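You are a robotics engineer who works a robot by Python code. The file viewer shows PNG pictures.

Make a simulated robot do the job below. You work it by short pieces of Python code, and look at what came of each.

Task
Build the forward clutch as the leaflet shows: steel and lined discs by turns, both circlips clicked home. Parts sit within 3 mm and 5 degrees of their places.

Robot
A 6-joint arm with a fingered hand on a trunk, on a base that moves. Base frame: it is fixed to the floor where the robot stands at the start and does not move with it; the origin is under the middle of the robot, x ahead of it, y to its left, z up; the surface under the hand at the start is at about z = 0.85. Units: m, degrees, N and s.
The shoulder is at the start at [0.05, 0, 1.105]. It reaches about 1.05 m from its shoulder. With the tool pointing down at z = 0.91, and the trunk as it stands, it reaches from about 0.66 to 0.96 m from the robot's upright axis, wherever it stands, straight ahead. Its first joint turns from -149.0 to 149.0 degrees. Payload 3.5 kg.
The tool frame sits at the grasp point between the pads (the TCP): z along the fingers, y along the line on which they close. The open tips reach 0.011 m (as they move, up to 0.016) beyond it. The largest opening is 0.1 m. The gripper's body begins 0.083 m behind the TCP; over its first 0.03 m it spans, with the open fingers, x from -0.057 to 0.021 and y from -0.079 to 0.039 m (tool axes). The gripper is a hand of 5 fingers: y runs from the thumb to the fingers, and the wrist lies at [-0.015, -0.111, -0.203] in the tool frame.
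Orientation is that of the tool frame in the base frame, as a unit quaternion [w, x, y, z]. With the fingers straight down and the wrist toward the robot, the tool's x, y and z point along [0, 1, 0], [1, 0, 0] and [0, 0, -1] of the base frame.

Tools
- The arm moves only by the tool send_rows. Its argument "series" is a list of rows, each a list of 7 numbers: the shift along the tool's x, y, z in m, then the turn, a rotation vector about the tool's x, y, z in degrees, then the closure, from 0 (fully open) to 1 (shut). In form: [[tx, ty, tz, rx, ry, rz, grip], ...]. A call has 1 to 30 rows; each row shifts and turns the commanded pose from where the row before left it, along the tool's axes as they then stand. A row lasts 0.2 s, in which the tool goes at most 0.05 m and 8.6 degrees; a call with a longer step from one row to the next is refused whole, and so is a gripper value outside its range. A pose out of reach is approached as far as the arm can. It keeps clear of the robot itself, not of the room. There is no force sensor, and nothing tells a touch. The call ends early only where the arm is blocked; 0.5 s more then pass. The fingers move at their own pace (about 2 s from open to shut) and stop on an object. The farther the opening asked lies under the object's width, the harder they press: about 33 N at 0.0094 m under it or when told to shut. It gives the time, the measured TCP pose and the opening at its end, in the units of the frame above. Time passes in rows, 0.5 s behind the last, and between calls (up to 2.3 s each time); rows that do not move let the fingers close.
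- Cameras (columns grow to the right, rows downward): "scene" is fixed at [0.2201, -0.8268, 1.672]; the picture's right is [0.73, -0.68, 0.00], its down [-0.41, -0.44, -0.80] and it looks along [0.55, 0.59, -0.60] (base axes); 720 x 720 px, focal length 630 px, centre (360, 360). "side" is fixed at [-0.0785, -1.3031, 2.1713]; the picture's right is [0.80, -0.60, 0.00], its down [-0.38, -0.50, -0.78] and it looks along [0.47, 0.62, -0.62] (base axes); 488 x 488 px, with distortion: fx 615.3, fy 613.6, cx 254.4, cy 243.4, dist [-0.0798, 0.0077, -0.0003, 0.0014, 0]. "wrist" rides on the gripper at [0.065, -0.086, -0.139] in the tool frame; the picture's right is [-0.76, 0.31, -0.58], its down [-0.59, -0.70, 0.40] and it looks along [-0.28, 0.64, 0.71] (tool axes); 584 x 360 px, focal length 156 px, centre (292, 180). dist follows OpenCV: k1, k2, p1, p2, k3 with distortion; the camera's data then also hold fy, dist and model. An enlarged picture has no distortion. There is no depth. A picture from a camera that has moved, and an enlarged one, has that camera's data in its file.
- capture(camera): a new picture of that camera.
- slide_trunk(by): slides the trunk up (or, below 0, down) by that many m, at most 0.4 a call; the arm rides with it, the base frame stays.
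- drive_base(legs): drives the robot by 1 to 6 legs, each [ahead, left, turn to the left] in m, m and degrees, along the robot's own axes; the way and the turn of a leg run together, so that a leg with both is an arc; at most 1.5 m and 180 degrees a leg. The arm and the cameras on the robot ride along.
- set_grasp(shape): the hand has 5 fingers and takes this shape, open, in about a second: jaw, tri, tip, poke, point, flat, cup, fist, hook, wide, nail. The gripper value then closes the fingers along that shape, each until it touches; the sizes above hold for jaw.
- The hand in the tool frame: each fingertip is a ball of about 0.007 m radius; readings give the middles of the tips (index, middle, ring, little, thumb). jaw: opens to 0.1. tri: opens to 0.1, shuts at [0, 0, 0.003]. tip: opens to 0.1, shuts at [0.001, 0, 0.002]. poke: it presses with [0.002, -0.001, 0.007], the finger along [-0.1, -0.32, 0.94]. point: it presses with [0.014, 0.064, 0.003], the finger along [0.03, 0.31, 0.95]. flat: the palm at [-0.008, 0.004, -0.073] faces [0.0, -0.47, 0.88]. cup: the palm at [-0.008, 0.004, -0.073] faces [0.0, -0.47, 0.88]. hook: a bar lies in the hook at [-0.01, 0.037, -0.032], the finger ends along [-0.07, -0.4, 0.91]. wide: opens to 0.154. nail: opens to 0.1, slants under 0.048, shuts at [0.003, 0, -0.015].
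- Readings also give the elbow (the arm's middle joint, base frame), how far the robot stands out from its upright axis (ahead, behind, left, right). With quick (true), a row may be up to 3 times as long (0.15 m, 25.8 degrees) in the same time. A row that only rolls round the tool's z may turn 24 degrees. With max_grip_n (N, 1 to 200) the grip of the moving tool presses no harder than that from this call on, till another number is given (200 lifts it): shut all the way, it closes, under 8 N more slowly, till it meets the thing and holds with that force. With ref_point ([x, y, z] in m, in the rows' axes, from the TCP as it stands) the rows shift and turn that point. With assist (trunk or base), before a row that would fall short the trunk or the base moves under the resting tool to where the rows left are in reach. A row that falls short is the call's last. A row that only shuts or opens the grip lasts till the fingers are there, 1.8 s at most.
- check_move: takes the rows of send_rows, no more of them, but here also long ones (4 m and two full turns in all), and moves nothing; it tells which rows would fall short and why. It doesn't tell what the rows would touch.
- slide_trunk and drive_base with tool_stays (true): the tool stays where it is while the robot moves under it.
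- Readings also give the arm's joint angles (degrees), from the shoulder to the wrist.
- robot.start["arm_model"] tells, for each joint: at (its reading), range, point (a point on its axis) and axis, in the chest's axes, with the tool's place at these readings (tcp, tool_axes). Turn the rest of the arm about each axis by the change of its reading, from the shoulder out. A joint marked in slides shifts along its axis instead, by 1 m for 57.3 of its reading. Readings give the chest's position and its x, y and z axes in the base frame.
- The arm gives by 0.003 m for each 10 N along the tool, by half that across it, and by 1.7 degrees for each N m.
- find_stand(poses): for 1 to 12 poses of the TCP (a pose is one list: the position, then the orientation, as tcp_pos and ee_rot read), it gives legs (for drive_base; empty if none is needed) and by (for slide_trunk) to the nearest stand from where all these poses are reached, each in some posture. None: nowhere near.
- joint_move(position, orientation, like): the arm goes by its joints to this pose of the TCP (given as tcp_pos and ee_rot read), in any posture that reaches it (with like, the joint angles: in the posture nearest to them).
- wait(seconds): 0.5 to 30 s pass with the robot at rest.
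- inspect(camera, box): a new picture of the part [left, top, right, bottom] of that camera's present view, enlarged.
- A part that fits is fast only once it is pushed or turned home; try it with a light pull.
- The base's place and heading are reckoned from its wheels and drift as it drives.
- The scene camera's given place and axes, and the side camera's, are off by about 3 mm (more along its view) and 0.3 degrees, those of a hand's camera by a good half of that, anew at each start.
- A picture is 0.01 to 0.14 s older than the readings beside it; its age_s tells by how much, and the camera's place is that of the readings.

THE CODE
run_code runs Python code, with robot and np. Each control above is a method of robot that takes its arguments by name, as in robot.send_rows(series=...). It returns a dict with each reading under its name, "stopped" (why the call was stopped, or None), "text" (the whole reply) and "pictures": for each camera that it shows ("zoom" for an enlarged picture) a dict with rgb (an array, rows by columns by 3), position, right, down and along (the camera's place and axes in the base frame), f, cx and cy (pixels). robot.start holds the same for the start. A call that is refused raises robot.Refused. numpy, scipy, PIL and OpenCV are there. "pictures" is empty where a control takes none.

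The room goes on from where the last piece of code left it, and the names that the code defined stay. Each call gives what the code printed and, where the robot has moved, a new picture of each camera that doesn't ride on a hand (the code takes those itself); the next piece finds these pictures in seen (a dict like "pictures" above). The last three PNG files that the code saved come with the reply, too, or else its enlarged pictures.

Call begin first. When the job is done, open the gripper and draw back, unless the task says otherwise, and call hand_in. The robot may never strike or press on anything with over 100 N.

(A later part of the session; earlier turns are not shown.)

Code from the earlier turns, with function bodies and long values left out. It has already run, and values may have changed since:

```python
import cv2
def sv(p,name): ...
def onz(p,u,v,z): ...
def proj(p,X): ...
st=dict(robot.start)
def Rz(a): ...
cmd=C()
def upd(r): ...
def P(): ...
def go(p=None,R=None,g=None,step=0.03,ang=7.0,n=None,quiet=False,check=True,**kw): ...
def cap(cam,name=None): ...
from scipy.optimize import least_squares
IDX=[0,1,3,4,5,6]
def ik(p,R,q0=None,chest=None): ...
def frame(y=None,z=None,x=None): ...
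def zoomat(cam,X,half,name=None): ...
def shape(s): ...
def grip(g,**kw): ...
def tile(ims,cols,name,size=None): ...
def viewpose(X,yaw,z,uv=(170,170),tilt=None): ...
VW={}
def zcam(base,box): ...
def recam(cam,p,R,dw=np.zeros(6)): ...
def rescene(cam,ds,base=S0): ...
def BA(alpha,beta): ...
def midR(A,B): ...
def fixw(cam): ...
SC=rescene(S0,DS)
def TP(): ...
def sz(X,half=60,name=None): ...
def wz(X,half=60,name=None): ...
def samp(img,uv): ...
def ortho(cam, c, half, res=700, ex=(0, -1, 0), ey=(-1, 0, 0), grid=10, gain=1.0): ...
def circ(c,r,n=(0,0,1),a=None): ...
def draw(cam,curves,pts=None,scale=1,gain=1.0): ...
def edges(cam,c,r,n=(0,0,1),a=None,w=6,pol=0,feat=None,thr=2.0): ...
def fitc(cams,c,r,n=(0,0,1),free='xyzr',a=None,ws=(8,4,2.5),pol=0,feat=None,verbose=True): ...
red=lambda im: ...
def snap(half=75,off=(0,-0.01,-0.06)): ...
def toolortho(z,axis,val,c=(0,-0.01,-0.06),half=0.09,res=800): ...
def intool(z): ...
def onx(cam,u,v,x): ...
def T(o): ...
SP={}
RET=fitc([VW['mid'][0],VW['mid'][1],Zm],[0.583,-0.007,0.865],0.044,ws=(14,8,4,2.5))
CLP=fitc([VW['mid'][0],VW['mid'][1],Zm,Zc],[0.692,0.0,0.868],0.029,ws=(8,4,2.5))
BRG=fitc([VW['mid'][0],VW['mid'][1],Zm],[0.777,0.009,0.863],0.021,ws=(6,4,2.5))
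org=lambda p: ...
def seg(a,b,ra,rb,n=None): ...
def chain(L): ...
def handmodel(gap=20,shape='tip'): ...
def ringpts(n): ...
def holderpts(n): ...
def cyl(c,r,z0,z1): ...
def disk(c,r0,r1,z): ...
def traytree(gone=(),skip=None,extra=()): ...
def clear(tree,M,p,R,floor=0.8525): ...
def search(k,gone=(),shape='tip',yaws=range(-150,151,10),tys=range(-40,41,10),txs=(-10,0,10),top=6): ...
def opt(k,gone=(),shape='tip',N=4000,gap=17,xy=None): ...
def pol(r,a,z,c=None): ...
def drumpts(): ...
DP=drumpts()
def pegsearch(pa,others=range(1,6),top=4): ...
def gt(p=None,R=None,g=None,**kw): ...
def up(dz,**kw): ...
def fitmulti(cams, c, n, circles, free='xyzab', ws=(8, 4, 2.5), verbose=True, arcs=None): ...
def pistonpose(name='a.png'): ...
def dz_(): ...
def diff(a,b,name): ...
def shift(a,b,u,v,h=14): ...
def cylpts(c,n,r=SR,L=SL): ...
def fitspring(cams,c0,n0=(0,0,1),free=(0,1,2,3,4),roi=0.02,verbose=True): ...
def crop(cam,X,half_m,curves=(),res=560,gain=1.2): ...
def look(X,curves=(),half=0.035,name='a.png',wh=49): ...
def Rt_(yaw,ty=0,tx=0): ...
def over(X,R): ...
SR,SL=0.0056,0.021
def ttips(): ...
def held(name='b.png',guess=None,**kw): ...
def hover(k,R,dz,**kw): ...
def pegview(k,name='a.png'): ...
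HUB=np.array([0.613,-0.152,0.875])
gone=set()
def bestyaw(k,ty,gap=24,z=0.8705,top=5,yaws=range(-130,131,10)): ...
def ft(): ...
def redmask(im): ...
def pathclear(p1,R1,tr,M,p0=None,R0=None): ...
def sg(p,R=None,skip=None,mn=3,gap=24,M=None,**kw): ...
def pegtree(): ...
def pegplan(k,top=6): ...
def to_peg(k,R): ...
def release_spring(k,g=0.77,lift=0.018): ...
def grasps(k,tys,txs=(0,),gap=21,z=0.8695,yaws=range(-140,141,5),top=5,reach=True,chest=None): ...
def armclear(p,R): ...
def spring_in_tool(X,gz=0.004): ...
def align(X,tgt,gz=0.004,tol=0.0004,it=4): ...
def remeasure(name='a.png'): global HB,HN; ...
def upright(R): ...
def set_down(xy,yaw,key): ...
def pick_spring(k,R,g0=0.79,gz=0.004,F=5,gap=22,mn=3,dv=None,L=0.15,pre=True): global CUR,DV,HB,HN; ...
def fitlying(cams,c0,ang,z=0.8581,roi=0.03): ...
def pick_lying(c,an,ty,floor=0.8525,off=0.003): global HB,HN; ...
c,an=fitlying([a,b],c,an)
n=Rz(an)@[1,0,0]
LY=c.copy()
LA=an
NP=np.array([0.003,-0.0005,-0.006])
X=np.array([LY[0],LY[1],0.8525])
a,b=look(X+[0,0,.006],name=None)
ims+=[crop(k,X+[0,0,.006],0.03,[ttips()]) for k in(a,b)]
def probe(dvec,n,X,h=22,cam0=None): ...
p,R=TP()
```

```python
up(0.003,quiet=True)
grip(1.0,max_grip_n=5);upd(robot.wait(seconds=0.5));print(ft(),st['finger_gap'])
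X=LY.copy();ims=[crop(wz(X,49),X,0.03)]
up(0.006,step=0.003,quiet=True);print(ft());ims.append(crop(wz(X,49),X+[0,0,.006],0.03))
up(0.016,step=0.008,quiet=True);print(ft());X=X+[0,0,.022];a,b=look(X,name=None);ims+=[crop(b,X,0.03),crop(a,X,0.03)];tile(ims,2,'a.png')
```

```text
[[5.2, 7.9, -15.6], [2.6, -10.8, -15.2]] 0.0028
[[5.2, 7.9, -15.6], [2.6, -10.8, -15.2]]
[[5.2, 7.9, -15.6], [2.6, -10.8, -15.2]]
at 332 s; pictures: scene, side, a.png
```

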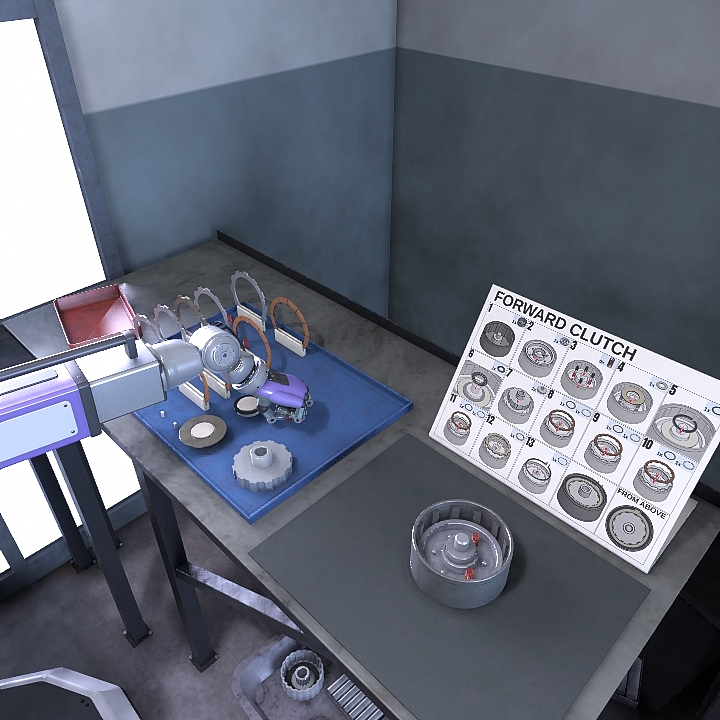

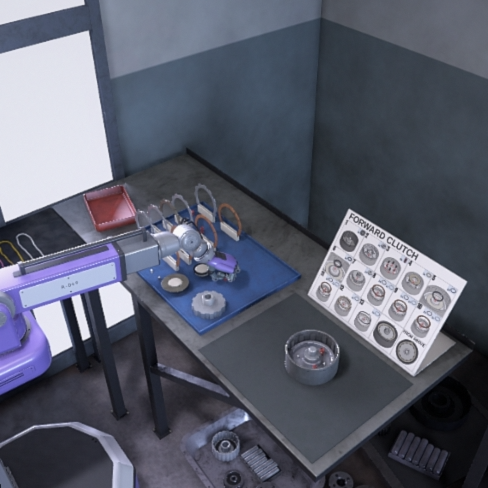

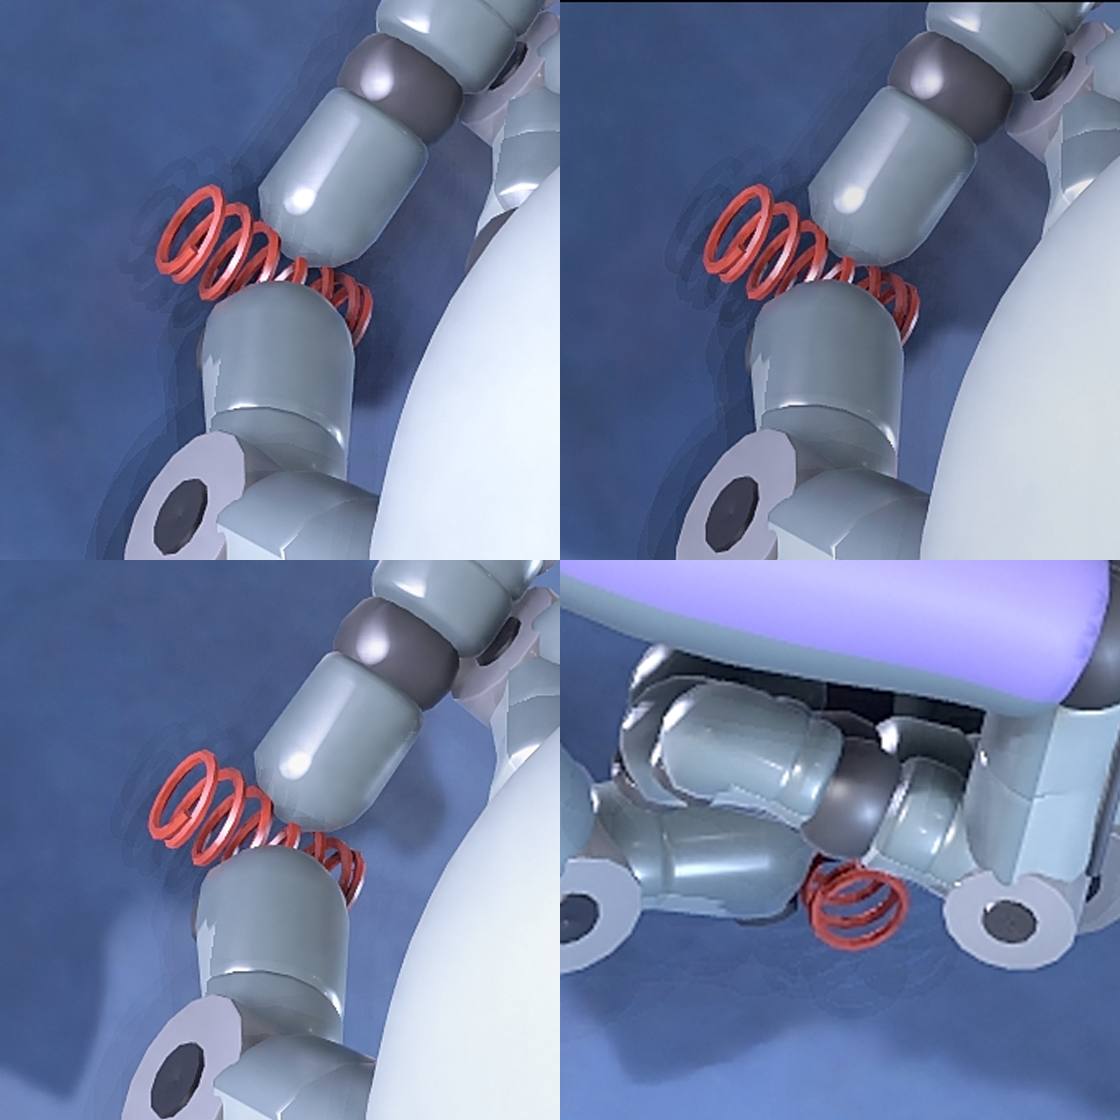

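```python
up(0.08,step=0.02,quiet=True);gt([0.76,-0.05,1.03],Rt_(-20,0),quiet=True,step=0.02)
Sh=sz(HUB,60)
cams=[Sh,VW['mid'][0],VW['mid'][1]]
b1=fitc(cams,[0.613,-0.150,0.896],0.0105,ws=(14,8,4,2.5))
b2=fitc(cams,b1[0],0.0165,ws=(6,4,2.5))
HUB=np.array([b1[0][0],b1[0][1],0.876])
tile([ortho(Sh,[HUB[0],HUB[1],z],0.06,600) for z in(0.872,0.876)]+[ortho(VW['mid'][0],[HUB[0],HUB[1],0.874],0.06,600)],3,'a.png')
```

```text
c [ 0.6154 -0.1438  0.8934] r 13.63 n [0. 0. 1.] med res 0.92 N 244
c [ 0.6156 -0.1454  0.8948] r 14.71 n [0. 0. 1.] med res 0.8 N 239
at 336 s; pictures: scene, side, a.png
```

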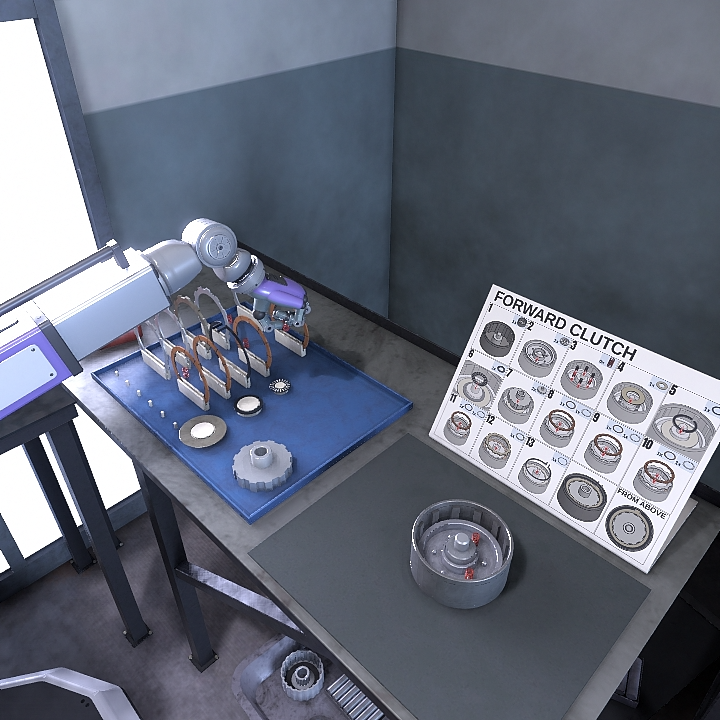

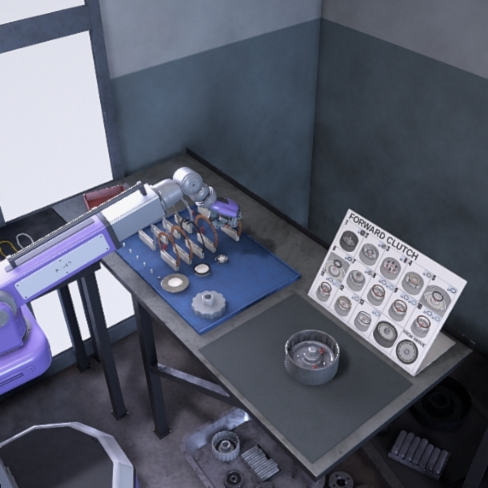

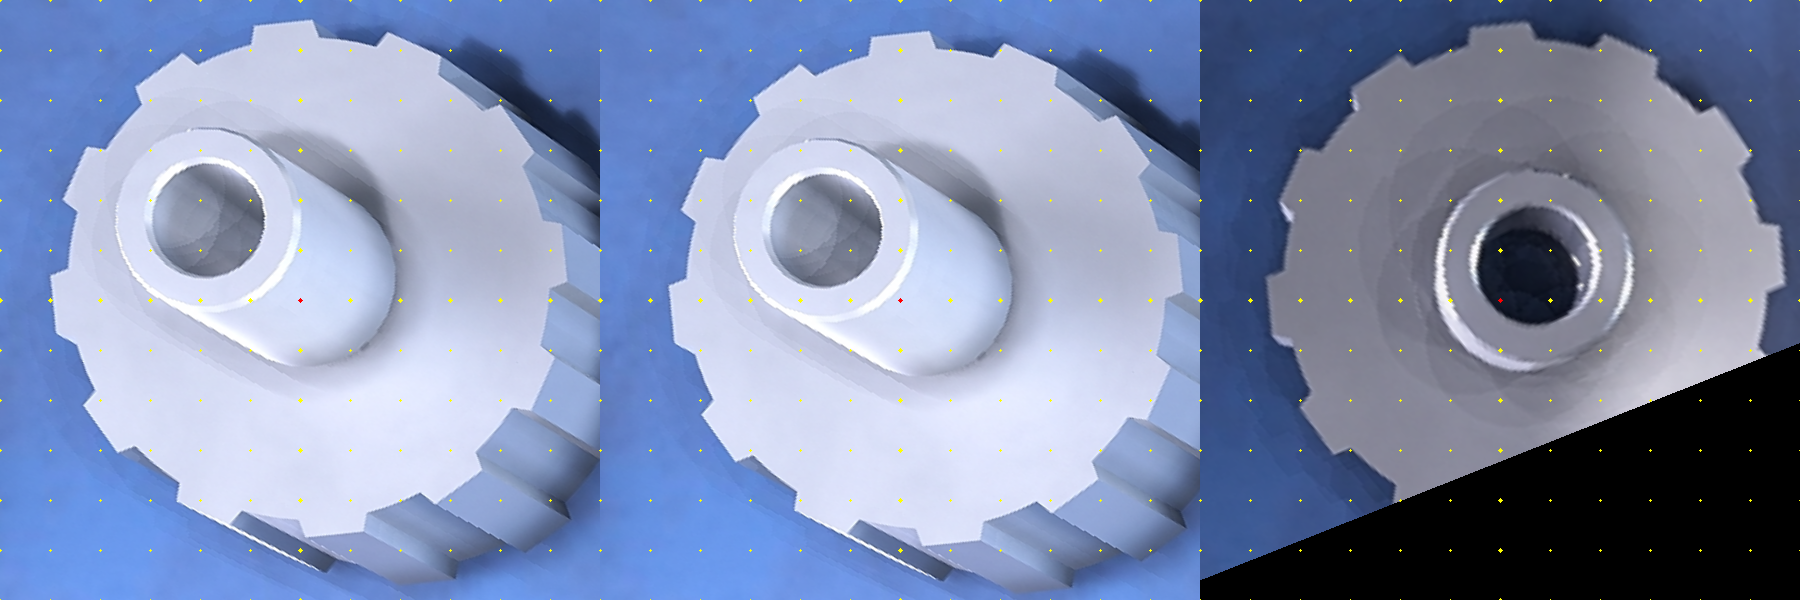

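```python
HUB=np.array([0.6184,-0.1488,0.8755]);HA=5.5
def hubpts(c=HUB,ha=HA):
    X=[disk(c,0,.0477,c[2]),cyl(c,.0477,c[2]-.022,c[2]),cyl(c,.0175,c[2],c[2]+.023),disk(c,.011,.0175,c[2]+.023)]
    X.append(np.array([np.array([c[0],c[1],z])+Rz(ha+30*k)@[r,w,0] for k in range(12) for r in(.048,.0497,.0513) for w in np.linspace(-.006,.006,7) for z in np.arange(c[2],c[2]-.022,-.003)]))
    return np.vstack(X)
EXTRA=[hubpts(),disk(RET[0],0,.044,.864),disk(CLP[0],0,.029,.866),disk(BRG[0],0,.021,.866),DP]
del SP[3]
tr=traytree(gone,None,EXTRA)
for az in(5.5,35.5,65.5):
  for ty in(-40,-45,-50,-55):
    R=Rt_(az-90,ty);p=over(pol(.0535,az,HUB[2]+.0055,HUB),R);M=handmodel(19);X=p+M[:,:3]@R.T;dd=tr.query(X)[0]-M[:,3];far=M[:,2]<-0.01;q,m,_=ik(p,R,[0,92,0,8,0,-60,0])
    print(az,ty,round(dd.min()*1000,1),round(dd[far].min()*1000,1),(M[far][dd[far].argmin()]*1000).round(0),'floor',round((X[:,2]-M[:,3]-.8525).min()*1000),q[IDX].round(0),round(armclear(p,R)))
  R=Rt_(az-90,0);p=pol(.048,az,HUB[2],HUB)-R@NP;print(' nail',ik(p,R,[0,92,0,8,0,-60,0])[0][IDX].round(0),(tr.query(p+M[far,:3]@R.T)[0]-M[far,3]).min())
```

```text
5.5 -40 1.6 14.2 [  0. -25. -11.   9.] floor 21 [   2.   86.   15.  -46. -113.   61.] 56
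5.5 -45 1.6 14.2 [  0. -25. -11.   9.] floor 21 [   1.   85.   15.  -48. -116.   58.] 48
5.5 -50 1.5 14.3 [  0. -25. -11.   9.] floor 21 [   1.   84.   16.  -50. -119.   54.] 40
5.5 -55 1.5 14.2 [  0. -25. -11.   9.] floor 21 [   1.   83.   17.  -52. -121.   51.] 31
 nail [  3.  87.   6. -37. -82.  85.] -0.003287319526122644
35.5 -40 -11.3 -11.3 [  65.  -86. -139.   18.] floor 21 [ -4.  85.  10. -52. -94.  45.] 24
35.5 -45 -16.6 -16.6 [  65.  -86. -139.   18.] floor 21 [ -4.  84.  10. -54. -97.  43.] 8
35.5 -50 -16.7 -16.7 [  65.  -86. -139.   18.] floor 21 [ -5.  83.  11. -57. -99.  40.] -8
35.5 -55 -24.7 -24.7 [ -15. -111. -203.   55.] floor 21 [  -6.   82.   12.  -60. -102.   38.] -25
 nail [  4.  87.   3. -31. -64.  58.] -0.003287319526122633
65.5 -40 -9.7 -9.7 [  65.  -86. -139.   18.] floor 21 [ -6.  84.   4. -52. -71.  29.] 33
65.5 -45 -7.7 -7.7 [  55.  -86. -144.   16.] floor 21 [ -7.  83.   4. -56. -74.  28.] 17
65.5 -50 -5.0 -5.0 [  45.  -86. -148.   13.] floor 21 [ -8.  82.   5. -60. -76.  28.] 2
65.5 -55 -16.1 -16.1 [ -15.  -96. -182.   48.] floor 21 [ -9.  81.   5. -64. -78.  27.] -13
 nail [  9.  86.   0. -12. -51.  20.] -0.003287319526122639
at 336 s; pictures: none, as the robot has not moved
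```

```python
BT=HUB[2]+0.023;out=[]
for az in range(10,131,10):
  for side in(-1,1):
    c=pol(.0143,az+90*side,BT+.0055,HUB);u=Rz(az)@[1,0,0]
    for ty in(-45,-50,-55):
        R=Rt_(az-90,ty);p=over(c+u*.003,R);M=handmodel(19);X=p+M[:,:3]@R.T;dd=tr.query(X)[0]-M[:,3];far=M[:,2]<-0.01;q,m,_=ik(p,R,[0,92,0,8,0,-60,0])
        Rn=Rt_(az-90,0);qn,mn_,_=ik(c-[0,0,.0055]-Rn@NP,Rn,[0,92,0,8,0,-60,0])
        if dd[far].min()>0.003 and m.min()>0.2 and q[5]>-105: print(az,side,ty,round(dd.min()*1000,1),round(dd[far].min()*1000,1),q[IDX].round(0),round(armclear(p,R)),'nail slide',qn[3].round(1))
```

```text
30 -1 -45 2.1 7.4 [ -0.  86.   9. -54. -99.  42.] 56 nail slide 1.7
30 -1 -50 1.7 6.5 [  -1.   85.   10.  -57. -101.   40.] 39 nail slide 1.7
30 -1 -55 1.4 5.5 [  -1.   84.   11.  -60. -104.   37.] 22 nail slide 1.7
30 1 -45 1.6 7.4 [  -3.   86.    8.  -54. -101.   44.] 45 nail slide 0.7
30 1 -50 1.2 6.3 [  -3.   85.    9.  -57. -103.   41.] 30 nail slide 0.7
40 -1 -45 2.1 7.4 [ -1.  86.   8. -55. -91.  37.] 53 nail slide 1.1
40 -1 -50 1.8 6.5 [ -2.  85.   8. -59. -94.  35.] 38 nail slide 1.1
40 -1 -55 1.4 5.5 [ -3.  84.   9. -62. -96.  33.] 22 nail slide 1.1
40 1 -45 1.5 7.4 [ -4.  86.   7. -55. -93.  38.] 43 nail slide -0.1
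50 -1 -45 2.1 7.4 [ -2.  86.   6. -56. -84.  32.] 49 nail slide 0.7
50 -1 -50 1.8 6.5 [ -3.  85.   7. -59. -86.  31.] 34 nail slide 0.7
50 -1 -55 1.4 5.5 [ -4.  83.   7. -63. -88.  29.] 19 nail slide 0.7
60 -1 -45 2.1 7.4 [ -2.  85.   4. -56. -75.  26.] 52 nail slide 0.5
60 -1 -50 1.7 5.5 [ -3.  84.   5. -60. -77.  26.] 35 nail slide 0.5
60 1 -45 1.6 7.4 [ -4.  85.   3. -56. -76.  28.] 55 nail slide -1.0
60 1 -50 1.2 5.8 [ -5.  84.   3. -60. -79.  27.] 38 nail slide -1.0
70 -1 -45 2.1 7.4 [ -2.  85.   3. -55. -67.  20.] 65 nail slide 0.5
70 -1 -50 1.8 6.5 [ -3.  84.   3. -59. -68.  21.] 48 nail slide 0.5
70 -1 -55 1.4 5.5 [ -4.  83.   3. -64. -70.  21.] 31 nail slide 0.5
70 1 -45 1.5 7.4 [ -3.  85.   1. -55. -67.  21.] 75 nail slide -1.1
70 1 -50 1.1 6.2 [ -4.  84.   2. -59. -69.  22.] 60 nail slide -1.1
70 1 -55 0.7 5.1 [ -5.  82.   2. -64. -71.  22.] 45 nail slide -1.1
80 -1 -45 2.1 7.4 [ -1.  85.   1. -52. -58.  13.] 84 nail slide 0.8
80 -1 -50 1.8 6.5 [ -2.  84.   1. -58. -59.  15.] 69 nail slide 0.8
80 -1 -55 1.4 5.6 [ -3.  82.   2. -63. -60.  16.] 54 nail slide 0.8
at 336 s; pictures: none, as the robot has not moved
```

```python
AZ=40;u=Rz(AZ)@[1,0,0];Rn=Rt_(AZ-90,0)
c=pol(.0143,AZ-90,BT,HUB)
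gt(c+[0.02,0,.10]-Rn@NP,Rn,step=0.02,quiet=True);gt(c+[0,0,.03]-Rn@NP,Rn,step=0.015)
a,b=look(c+[0,0,.012],name=None,wh=60)
r1=fitc([Sh,VW['mid'][0],b],[HUB[0],HUB[1],BT],0.011,ws=(5,3,2))
r2=fitc([Sh,VW['mid'][0],b],[HUB[0],HUB[1],BT-.0005],0.0175,ws=(5,3,2))
p,Rm=TP();cs,ns=fitspring([a,b],p+Rm@[0.004,-0.001,-0.0115],Rm[:,0],free=(0,1,2),roi=0.025);print(Rm.T@(cs-p)*1000)
cur=[circ(r1[0],r1[1]),circ(r2[0],r2[1]),cylpts(cs,ns)]
tile([crop(k,c+[0,0,.012],0.04,cur) for k in(Sh,a,b)],3,'a.png')
```

```text
t 339.3 tcp [ 0.6256 -0.1621  0.9252] err mm [ 0.1 -0.7  4. ] rot err [0.   0.   0.24] gap 0.0015 q [10.0, 92.7, 0.0, 1.1, -25.2, -64.7, 44.9] trunk [-0.6, 0.11] stop None
c [ 0.6182 -0.1482  0.8979] r 10.83 n [0. 0. 1.] med res 0.27 N 340
c [ 0.6182 -0.1482  0.8979] r 17.9 n [0. 0. 1.] med res 0.47 N 332
spring c [ 0.626  -0.1406  0.9555] n [ 0.765  0.644 -0.   ] bottom [ 0.618  -0.1473  0.9555] cost 0.68 [None, 18]
[ 14.0108 -15.8669 -32.3321]
at 339 s; pictures: scene, side, a.png
```

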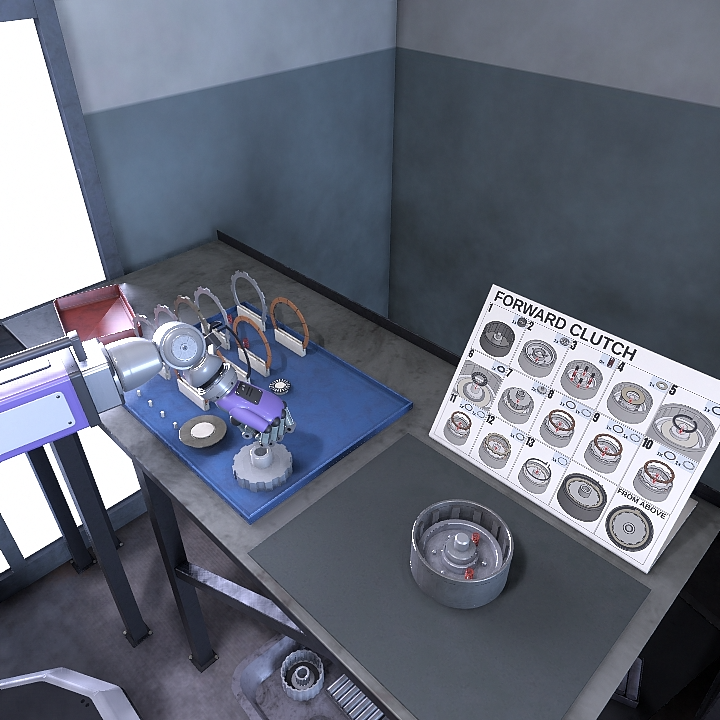

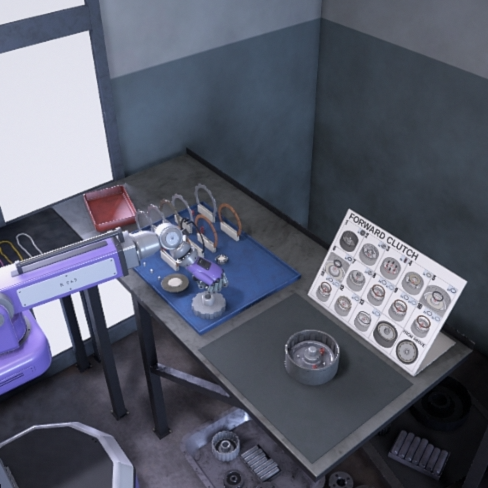

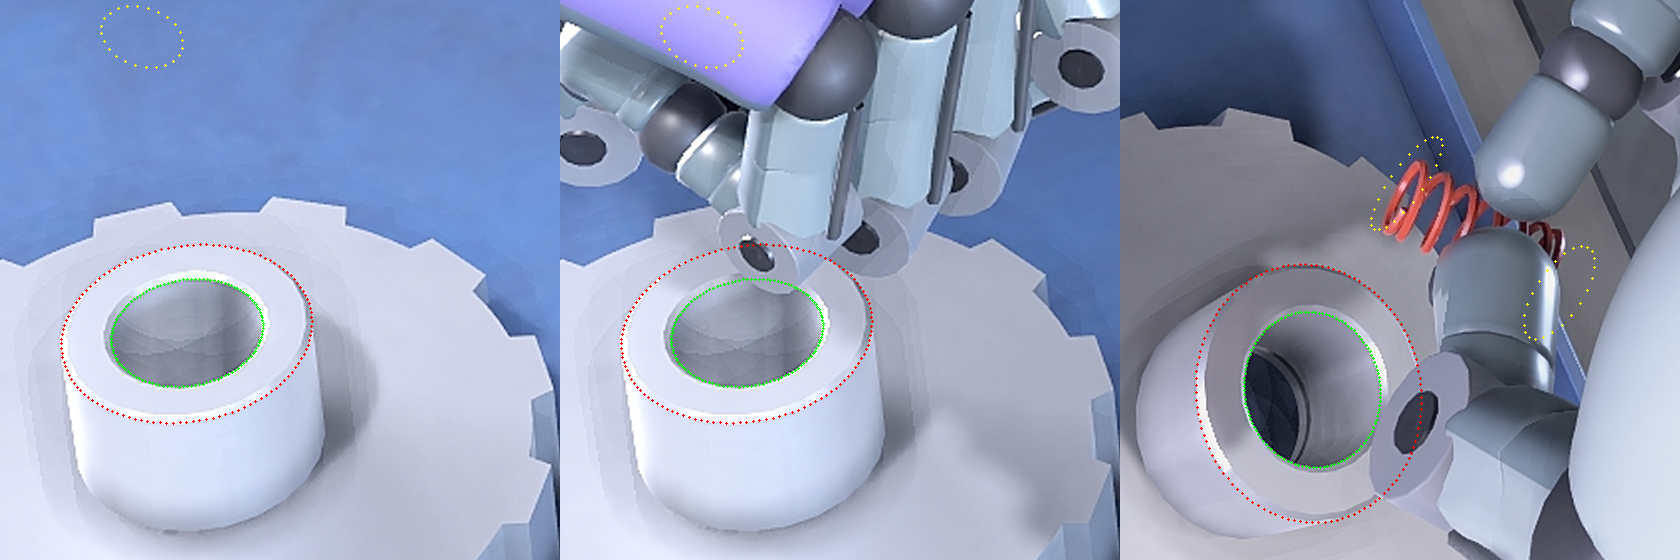

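```python
HUB=np.array([0.6182,-0.1483,0.8755]);BT=0.8989;EXTRA[0]=hubpts(HUB)
NS=np.array([0.0039,-0.002,-0.0057]);c=pol(.0143,AZ-90,BT,HUB)
gt(c+[0,0,.004]-Rn@NS,Rn,step=0.005)
def bossrel():
    b=wz(c,49);r1=fitc([b],[HUB[0],HUB[1],0.8979],0.01083,free='xy',ws=(8,3,2),verbose=False)
    p,Rm=TP();cs,ns=fitspring([b],p+Rm@[0.004,-0.002,-0.0112],Rm[:,0],free=(0,1),roi=0.025,verbose=False)
    d=Rn.T@(cs-r1[0]);print('spring rel. boss centre (tool axes)',(d*1000).round(1),'boss seen at',(r1[0]-HUB)[:2]*1000,'spring in tool',(Rm.T@(cs-p)*1000).round(1));return d,crop(b,c,0.03,[circ(r1[0],r1[1]),cylpts(cs,ns)])
d,im1=bossrel()
go(cmd.p-Rn@[d[0],d[1]-0.0143,0]*0.8+[0,0,-0.0035],n=3);d,im2=bossrel()
tile([im1,im2],2,'a.png')
```

```text
t 340.9 tcp [ 0.6255 -0.1634  0.8996] err mm [-0.1 -0.8  3.7] rot err [-0.04  0.11  0.24] gap 0.0015 q [10.3, 89.8, 0.0, 1.1, -25.7, -62.0, 46.1] trunk [-0.6, 0.11] stop None
spring rel. boss centre (tool axes) [  1.8  14.1 -11. ] boss seen at [0.153  0.7235] spring in tool [  6.2  -2.3 -11.2]
t 341.7 tcp [ 0.6244 -0.1654  0.8977] err mm [-0.2 -1.7  5.3] rot err [0.   0.   0.24] gap 0.0019 q [10.4, 89.5, 0.0, 1.1, -25.7, -61.7, 46.1] trunk [-0.6, 0.11] stop None
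spring rel. boss centre (tool axes) [ 0.8 15.2 -8.4] boss seen at [-0.2936  0.5925] spring in tool [  6.6  -1.9 -11.2]
at 342 s; pictures: scene, side, a.png
```

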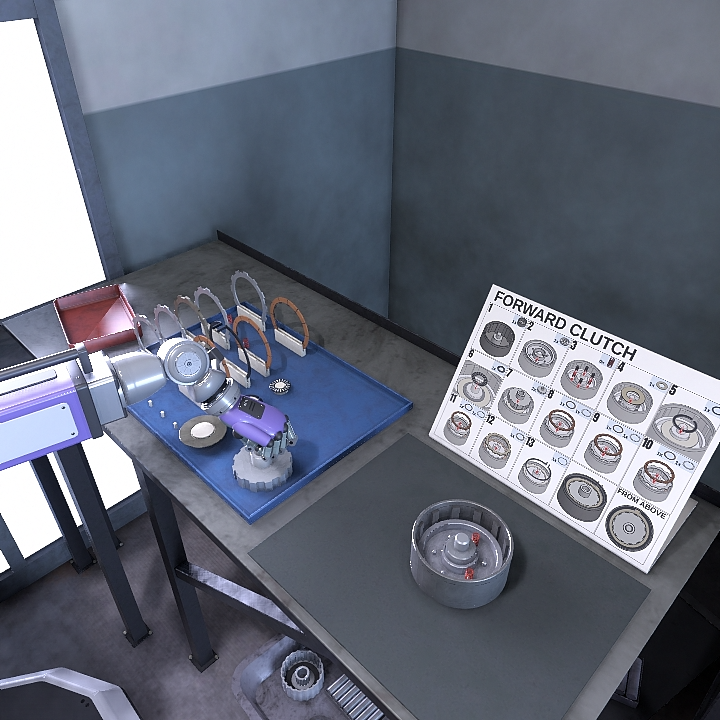

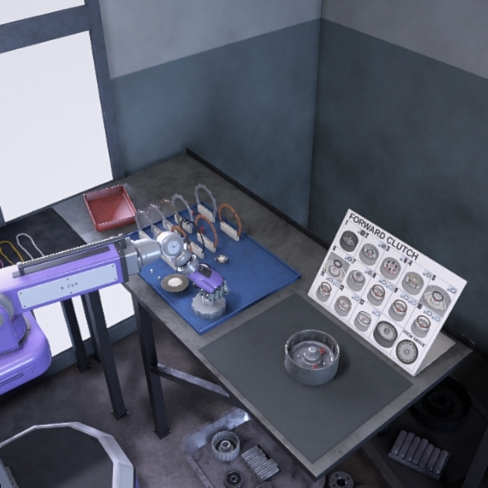

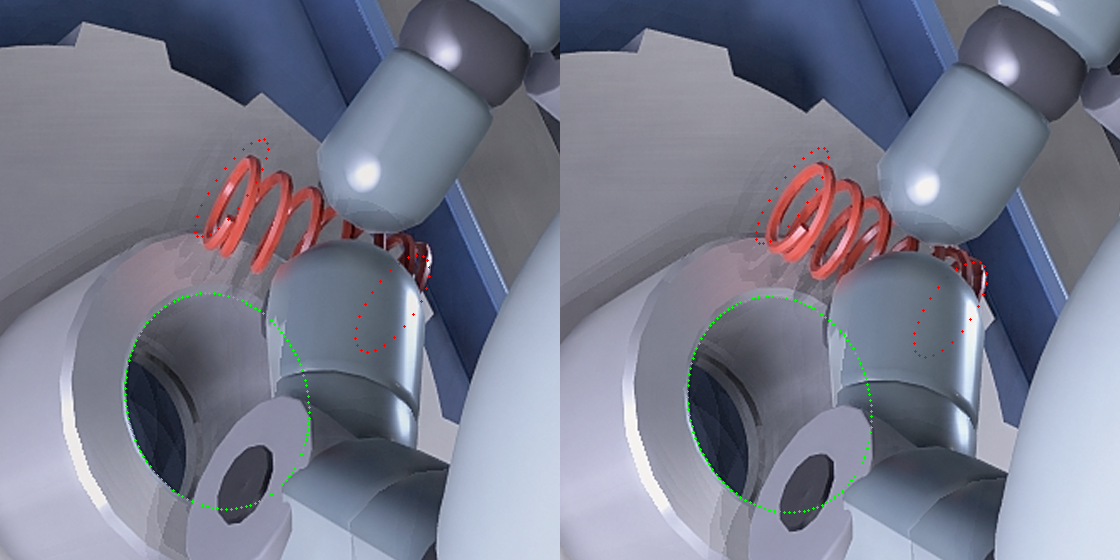

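```python
go(cmd.p-Rn[:,1]*0.0005+[0,0,0.0005],n=1,quiet=True)
ims=[]
for g in(0.9,0.84,0.76):
    grip(g,max_grip_n=4);print(ft());ims.append(crop(wz(c,49),c,0.03,res=450))
up(0.02,step=0.004,quiet=True);ims.append(crop(wz(c,49),c,0.03,res=450));tile(ims,4,'a.png');print(ft())
```

```text
[[4.4, 12.9, -14.4], [3.0, -13.4, -15.9]]
[[3.6, 16.1, -14.8], [2.1, -16.1, -15.5]]
[[3.4, 18.8, -13.3], [2.0, -20.4, -14.5]]
[[3.4, 18.8, -13.3], [2.0, -20.4, -14.5]]
at 346 s; pictures: scene, side, a.png
```

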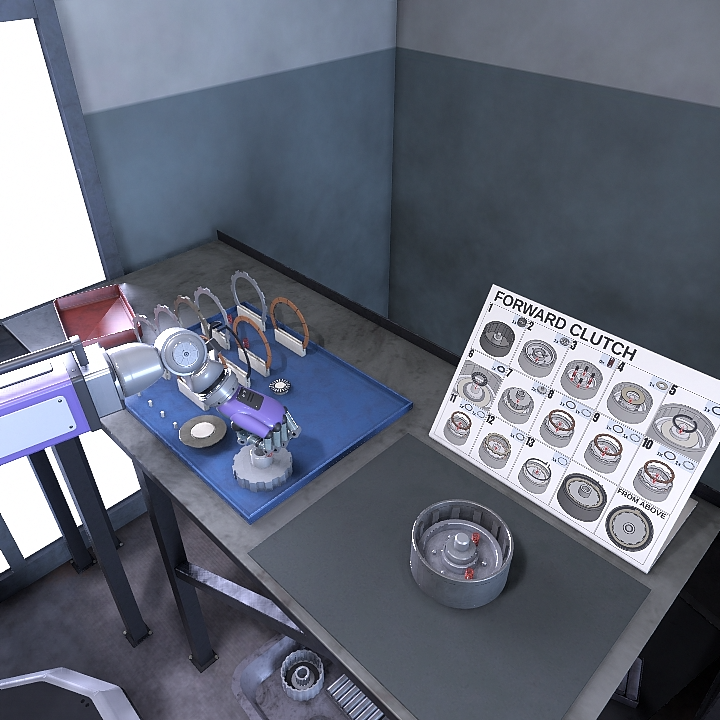

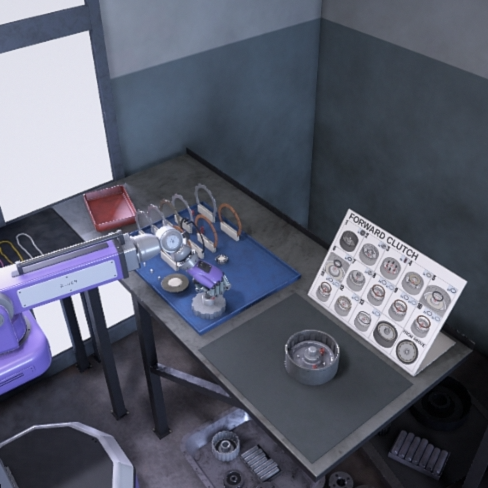

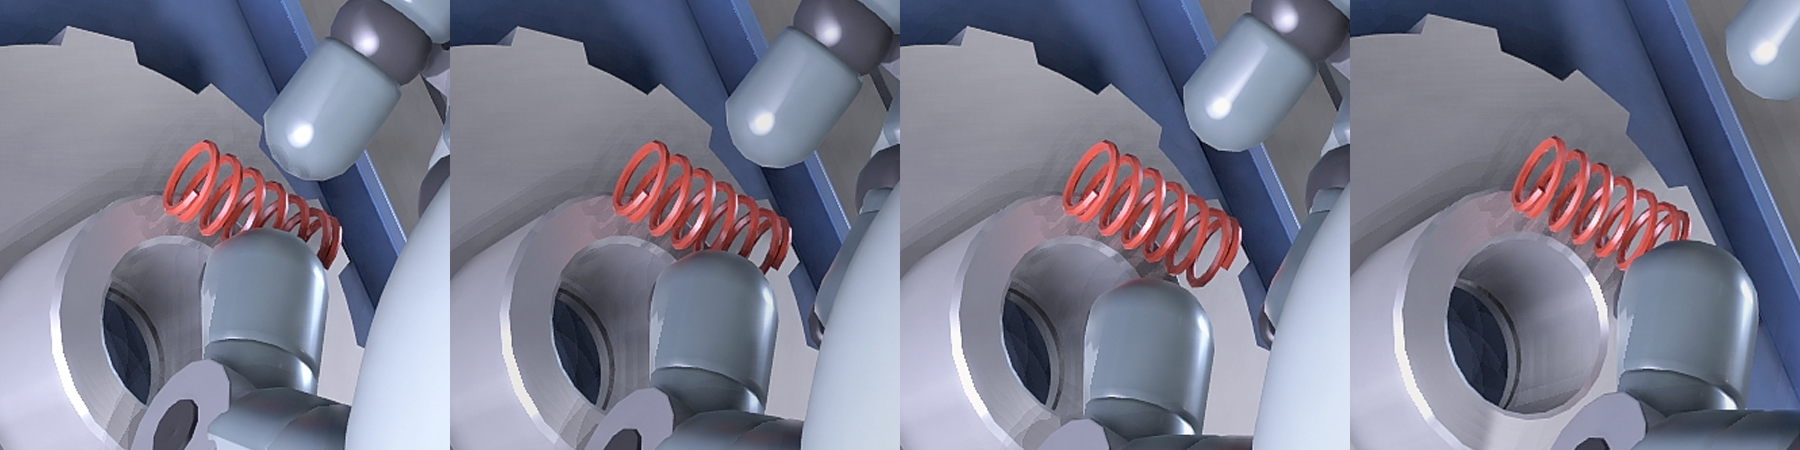

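```python
up(0.07,step=0.02,quiet=True);shape('tip');grip(0.78,max_grip_n=15)
R=Rt_(AZ-90,-50);X=pol(.0146,AZ-90,BT+.0055,HUB)+u*0.0035
sg(over(X+[0,0,.07],R),R);sg(over(X+[0,0,.025],R),R,step=0.012)
a,b=look(X,name=None);cl,an=fitlying([a,b],X-u*.0035,AZ,z=BT+.0055);u=Rz(an)@[1,0,0];print(np.linalg.norm((cl-HUB)[:2]))
R=Rt_(an-90,-50);X=cl+u*0.0035
gt(over(X,R),R,step=0.004)
def lyrel():
    a,b=look(X,name=None);p,Rm=TP()
    # wrist-only: shift across the axis (sideways, up)
    v=np.cross([0,0,1],u);best=None
    vv,uu=np.nonzero(redmask(b['rgb']));uv=np.c_[uu+.5,vv+.5];s=b['f']/((cl-b['position'])@b['along']);uv=uv[np.linalg.norm(uv-proj(b,cl),axis=1)<.02*s];Hh=cv2.convexHull(uv.astype(np.float32))[:,0]
    def f(x):
        H=cv2.convexHull(proj(b,cylpts(cl+(v*x[0]+np.array([0,0,x[1]]))/1000,u,SR-.0006,SL-.0015)).astype(np.float32))
        return np.r_[np.maximum([-cv2.pointPolygonTest(H,(float(q[0]),float(q[1])),True) for q in Hh],0)/s*1000,np.array(x)*.02]
    x=least_squares(f,[.01,.01],jac=lambda x:np.array([(f(x+e*.05)-f(x-e*.05))/.1 for e in np.eye(2)]).T).x
    cw=cl+(v*x[0]+np.array([0,0,x[1]]))/1000;F=p+Rm@[-0.0004,-0.0008,0.003];d=cw-F
    print('wrist shift',x.round(1),'spring-fingers: along %.1f side %.1f up %.1f'%(d@u*1000,d@v*1000,d[2]*1000),ft())
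    tile([crop(k,X,0.025,[cylpts(c_,u),ttips(),F]) for k,c_ in((a,cl),(b,cw))],2,'a.png');return d
d=lyrel()
```

```text
lying [ 0.6274 -0.1616  0.9044] 43.0 6.26
0.01615755245698868
t 356.1 tcp [ 0.632  -0.1586  0.908 ] err mm [ 0.5 -1.2  2.6] rot err [-0.12  0.1   0.14] gap 0.0212 q [-1.9, 84.9, 0.0, 7.7, -59.0, -91.1, 33.3] trunk [-0.6, 0.11] stop None
wrist shift [-1.   2.9] spring-fingers: along -3.1 side -1.5 up 2.2 [[-0.8, 17.8, 4.0], [-0.7, -18.7, 3.1]]
at 356 s; pictures: scene, side, a.png
```

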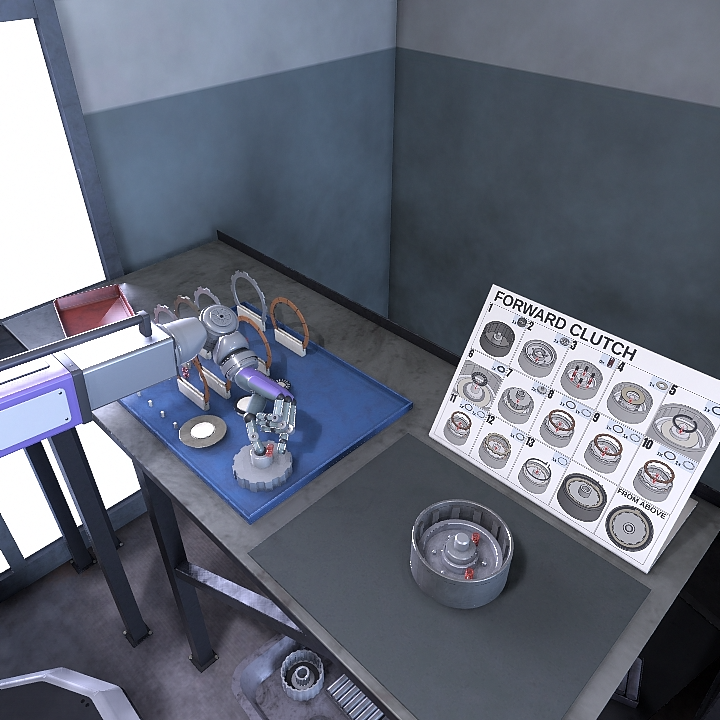

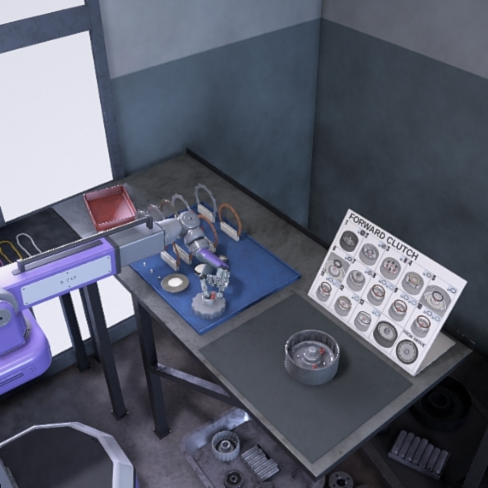

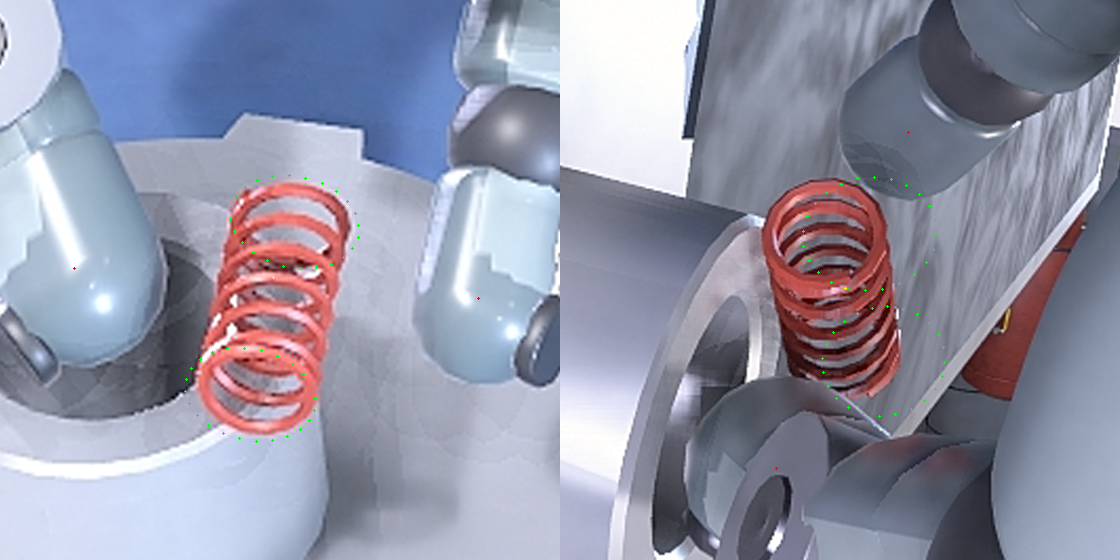

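```python
go(cmd.p+[0,0,-0.0014]-cmd.R[:,1]*0.0012,n=1)
ims=[crop(wz(X,49),X,0.025,[ttips()],res=450)]
grip(0.85,max_grip_n=4);print(ft());ims.append(crop(wz(X,49),X,0.025,res=450))
grip(0.95);upd(robot.wait(seconds=0.5));print(ft(),st['finger_gap']);ims.append(crop(wz(X,49),X,0.025,res=450))
up(0.003,step=0.001,quiet=True);print(ft());ims.append(crop(wz(X,49),X,0.025,res=450));tile(ims,4,'a.png')
```

```text
t 356.8 tcp [ 0.6301 -0.1598  0.9061] err mm [-0.6 -3.3  2.1] rot err [-0.12  0.1   0.14] gap 0.0212 q [-2.0, 84.8, 0.0, 7.6, -58.9, -91.1, 33.5] trunk [-0.6, 0.11] stop None
[[0.7, 14.7, 2.4], [-0.5, -15.9, 3.8]]
[[1.3, 9.3, 1.9], [-0.5, -10.7, 1.6]] 0.0071
[[0.8, 11.2, 2.3], [-0.5, -10.7, 1.6]]
at 361 s; pictures: scene, side, a.png
```

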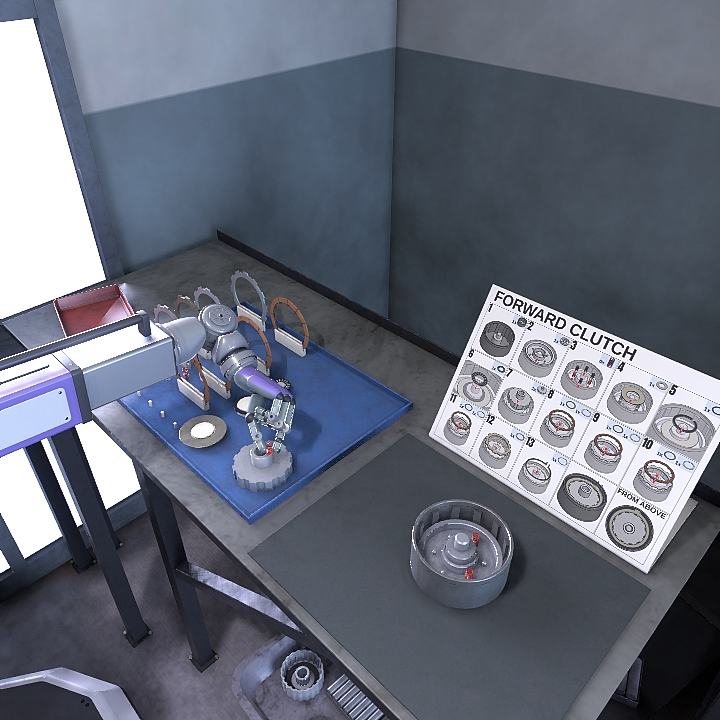

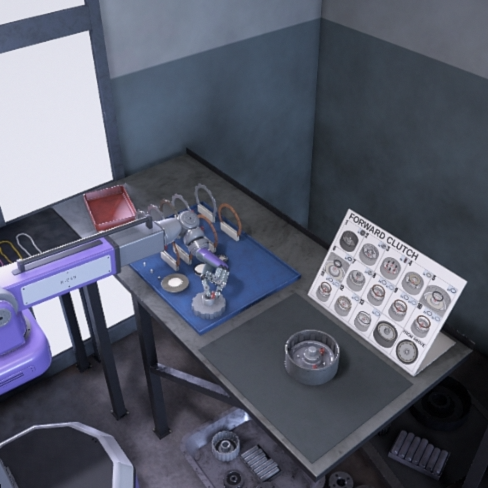

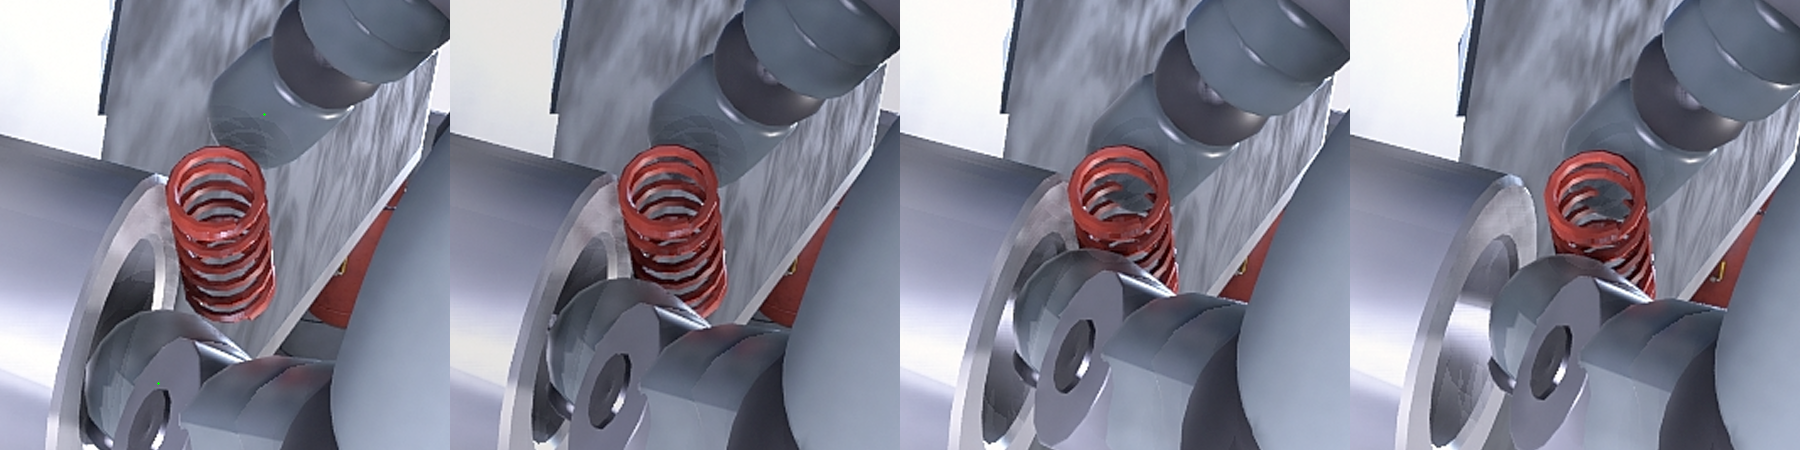

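```python
p,Rm=TP();HN=Rm.T@u;HB=np.array([-0.0004,-0.0003,0.0035])-HN*0.0125;CUR=None
up(0.03,step=0.008,quiet=True)
sg([0.70,-0.19,0.99],Rt_(-40,-20),step=0.02,ang=5);sg([0.78,-0.12,0.96],Rt_(-25,20),step=0.02,ang=5)
remeasure('a.png')
print(np.degrees(np.arcsin(HN[0])))
```

```text
spring c [ 0.7821 -0.1228  0.956 ] n [0.18  0.296 0.938] bottom [ 0.7802 -0.1259  0.9462] cost 0.03 [15, 22]
 in tool: bottom [-8.5  1.9 11.9] axis [ 0.644  0.038 -0.764]
40.08274820478425
at 367 s; pictures: scene, side, a.png
```

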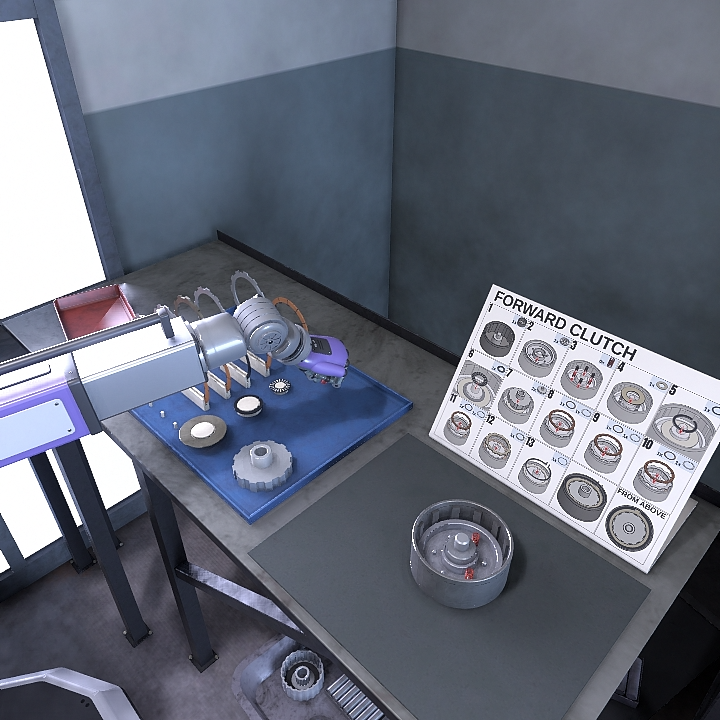

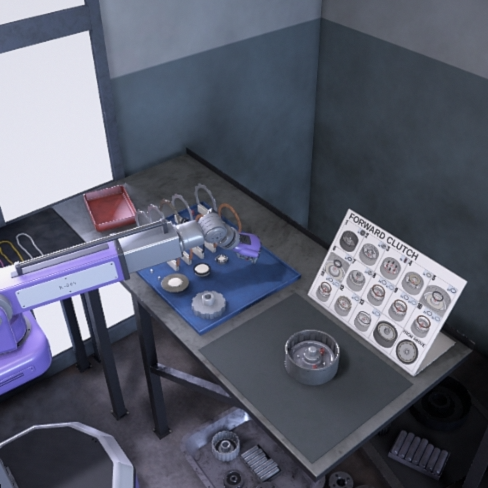

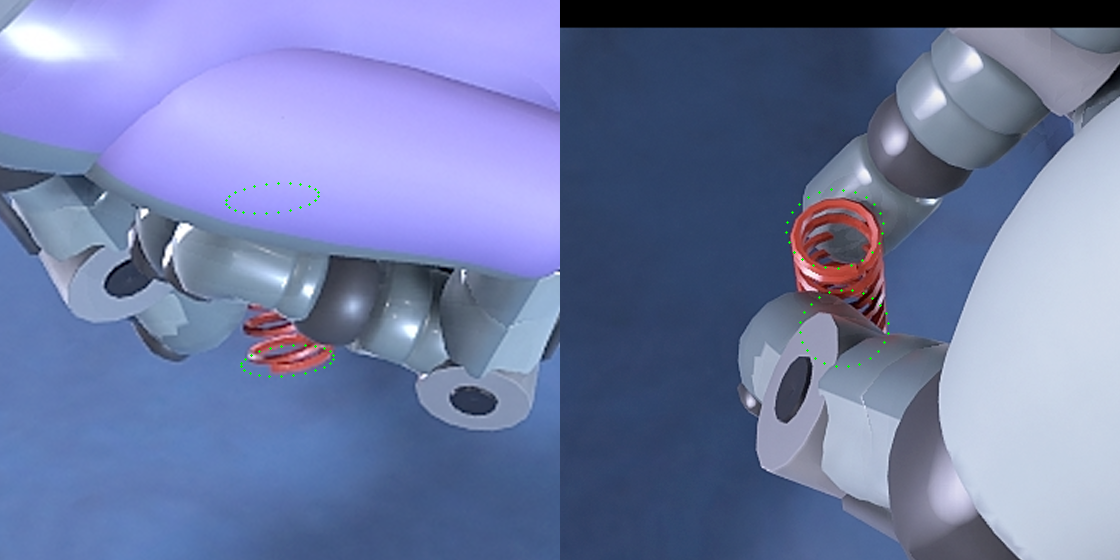

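```python
R=upright(Rt_(-25,40));X=np.array([0.78,-0.10,0.8525])
sg(X+[0,0,.04]-R@HB,R,step=0.02,ang=5);sg(X+[0,0,.004]-R@HB,R,step=0.008,mn=2)
p,Rm=TP();print((p+Rm@HB-X)*1000);up(0.8522-(p+Rm@HB)[2],step=0.001)
b=wz(X+[0,0,.012],49);sv(crop(b,X+[0,0,.012],0.025),'c.png')
HB[1]=0
grip(0.9,max_grip_n=3);print(ft())
release_spring(X+[0,0,.012],g=0.72,lift=0.025)
up(0.04,quiet=True);go(R=Rt_(-25,0),quiet=True)
a,b=look(X+[0,0,.012],name=None,wh=60);c,n=fitspring([a,b],X+[0,0,SL/2],free=(0,1));tile([crop(k,c,0.03,[cylpts(c,n)]) for k in(a,b)],2,'a.png')
```

```text
[-0.571   0.3195  4.5659]
t 371.2 tcp [ 0.775  -0.1024  0.8687] err mm [-2.2 -3.1  3.9] rot err [ 0.   -0.12 -0.19] gap 0.0073 q [18.0, 80.8, 0.0, 6.6, 42.9, -39.8, -3.2] trunk [-0.6, 0.11] stop None
[[0.9, 12.5, 2.9], [-0.6, -11.8, 3.5]]
[[1.1, 15.2, 3.6], [0.1, -15.2, 2.1]]
[[0.3, 21.4, 4.0], [-0.6, -22.2, 1.7]]
spring c [ 0.7779 -0.1003  0.863 ] n [0. 0. 1.] bottom [ 0.7779 -0.1003  0.8525] cost 1.23 [21, 21]
at 379 s; pictures: scene, side, c.png, b.png, a.png
```

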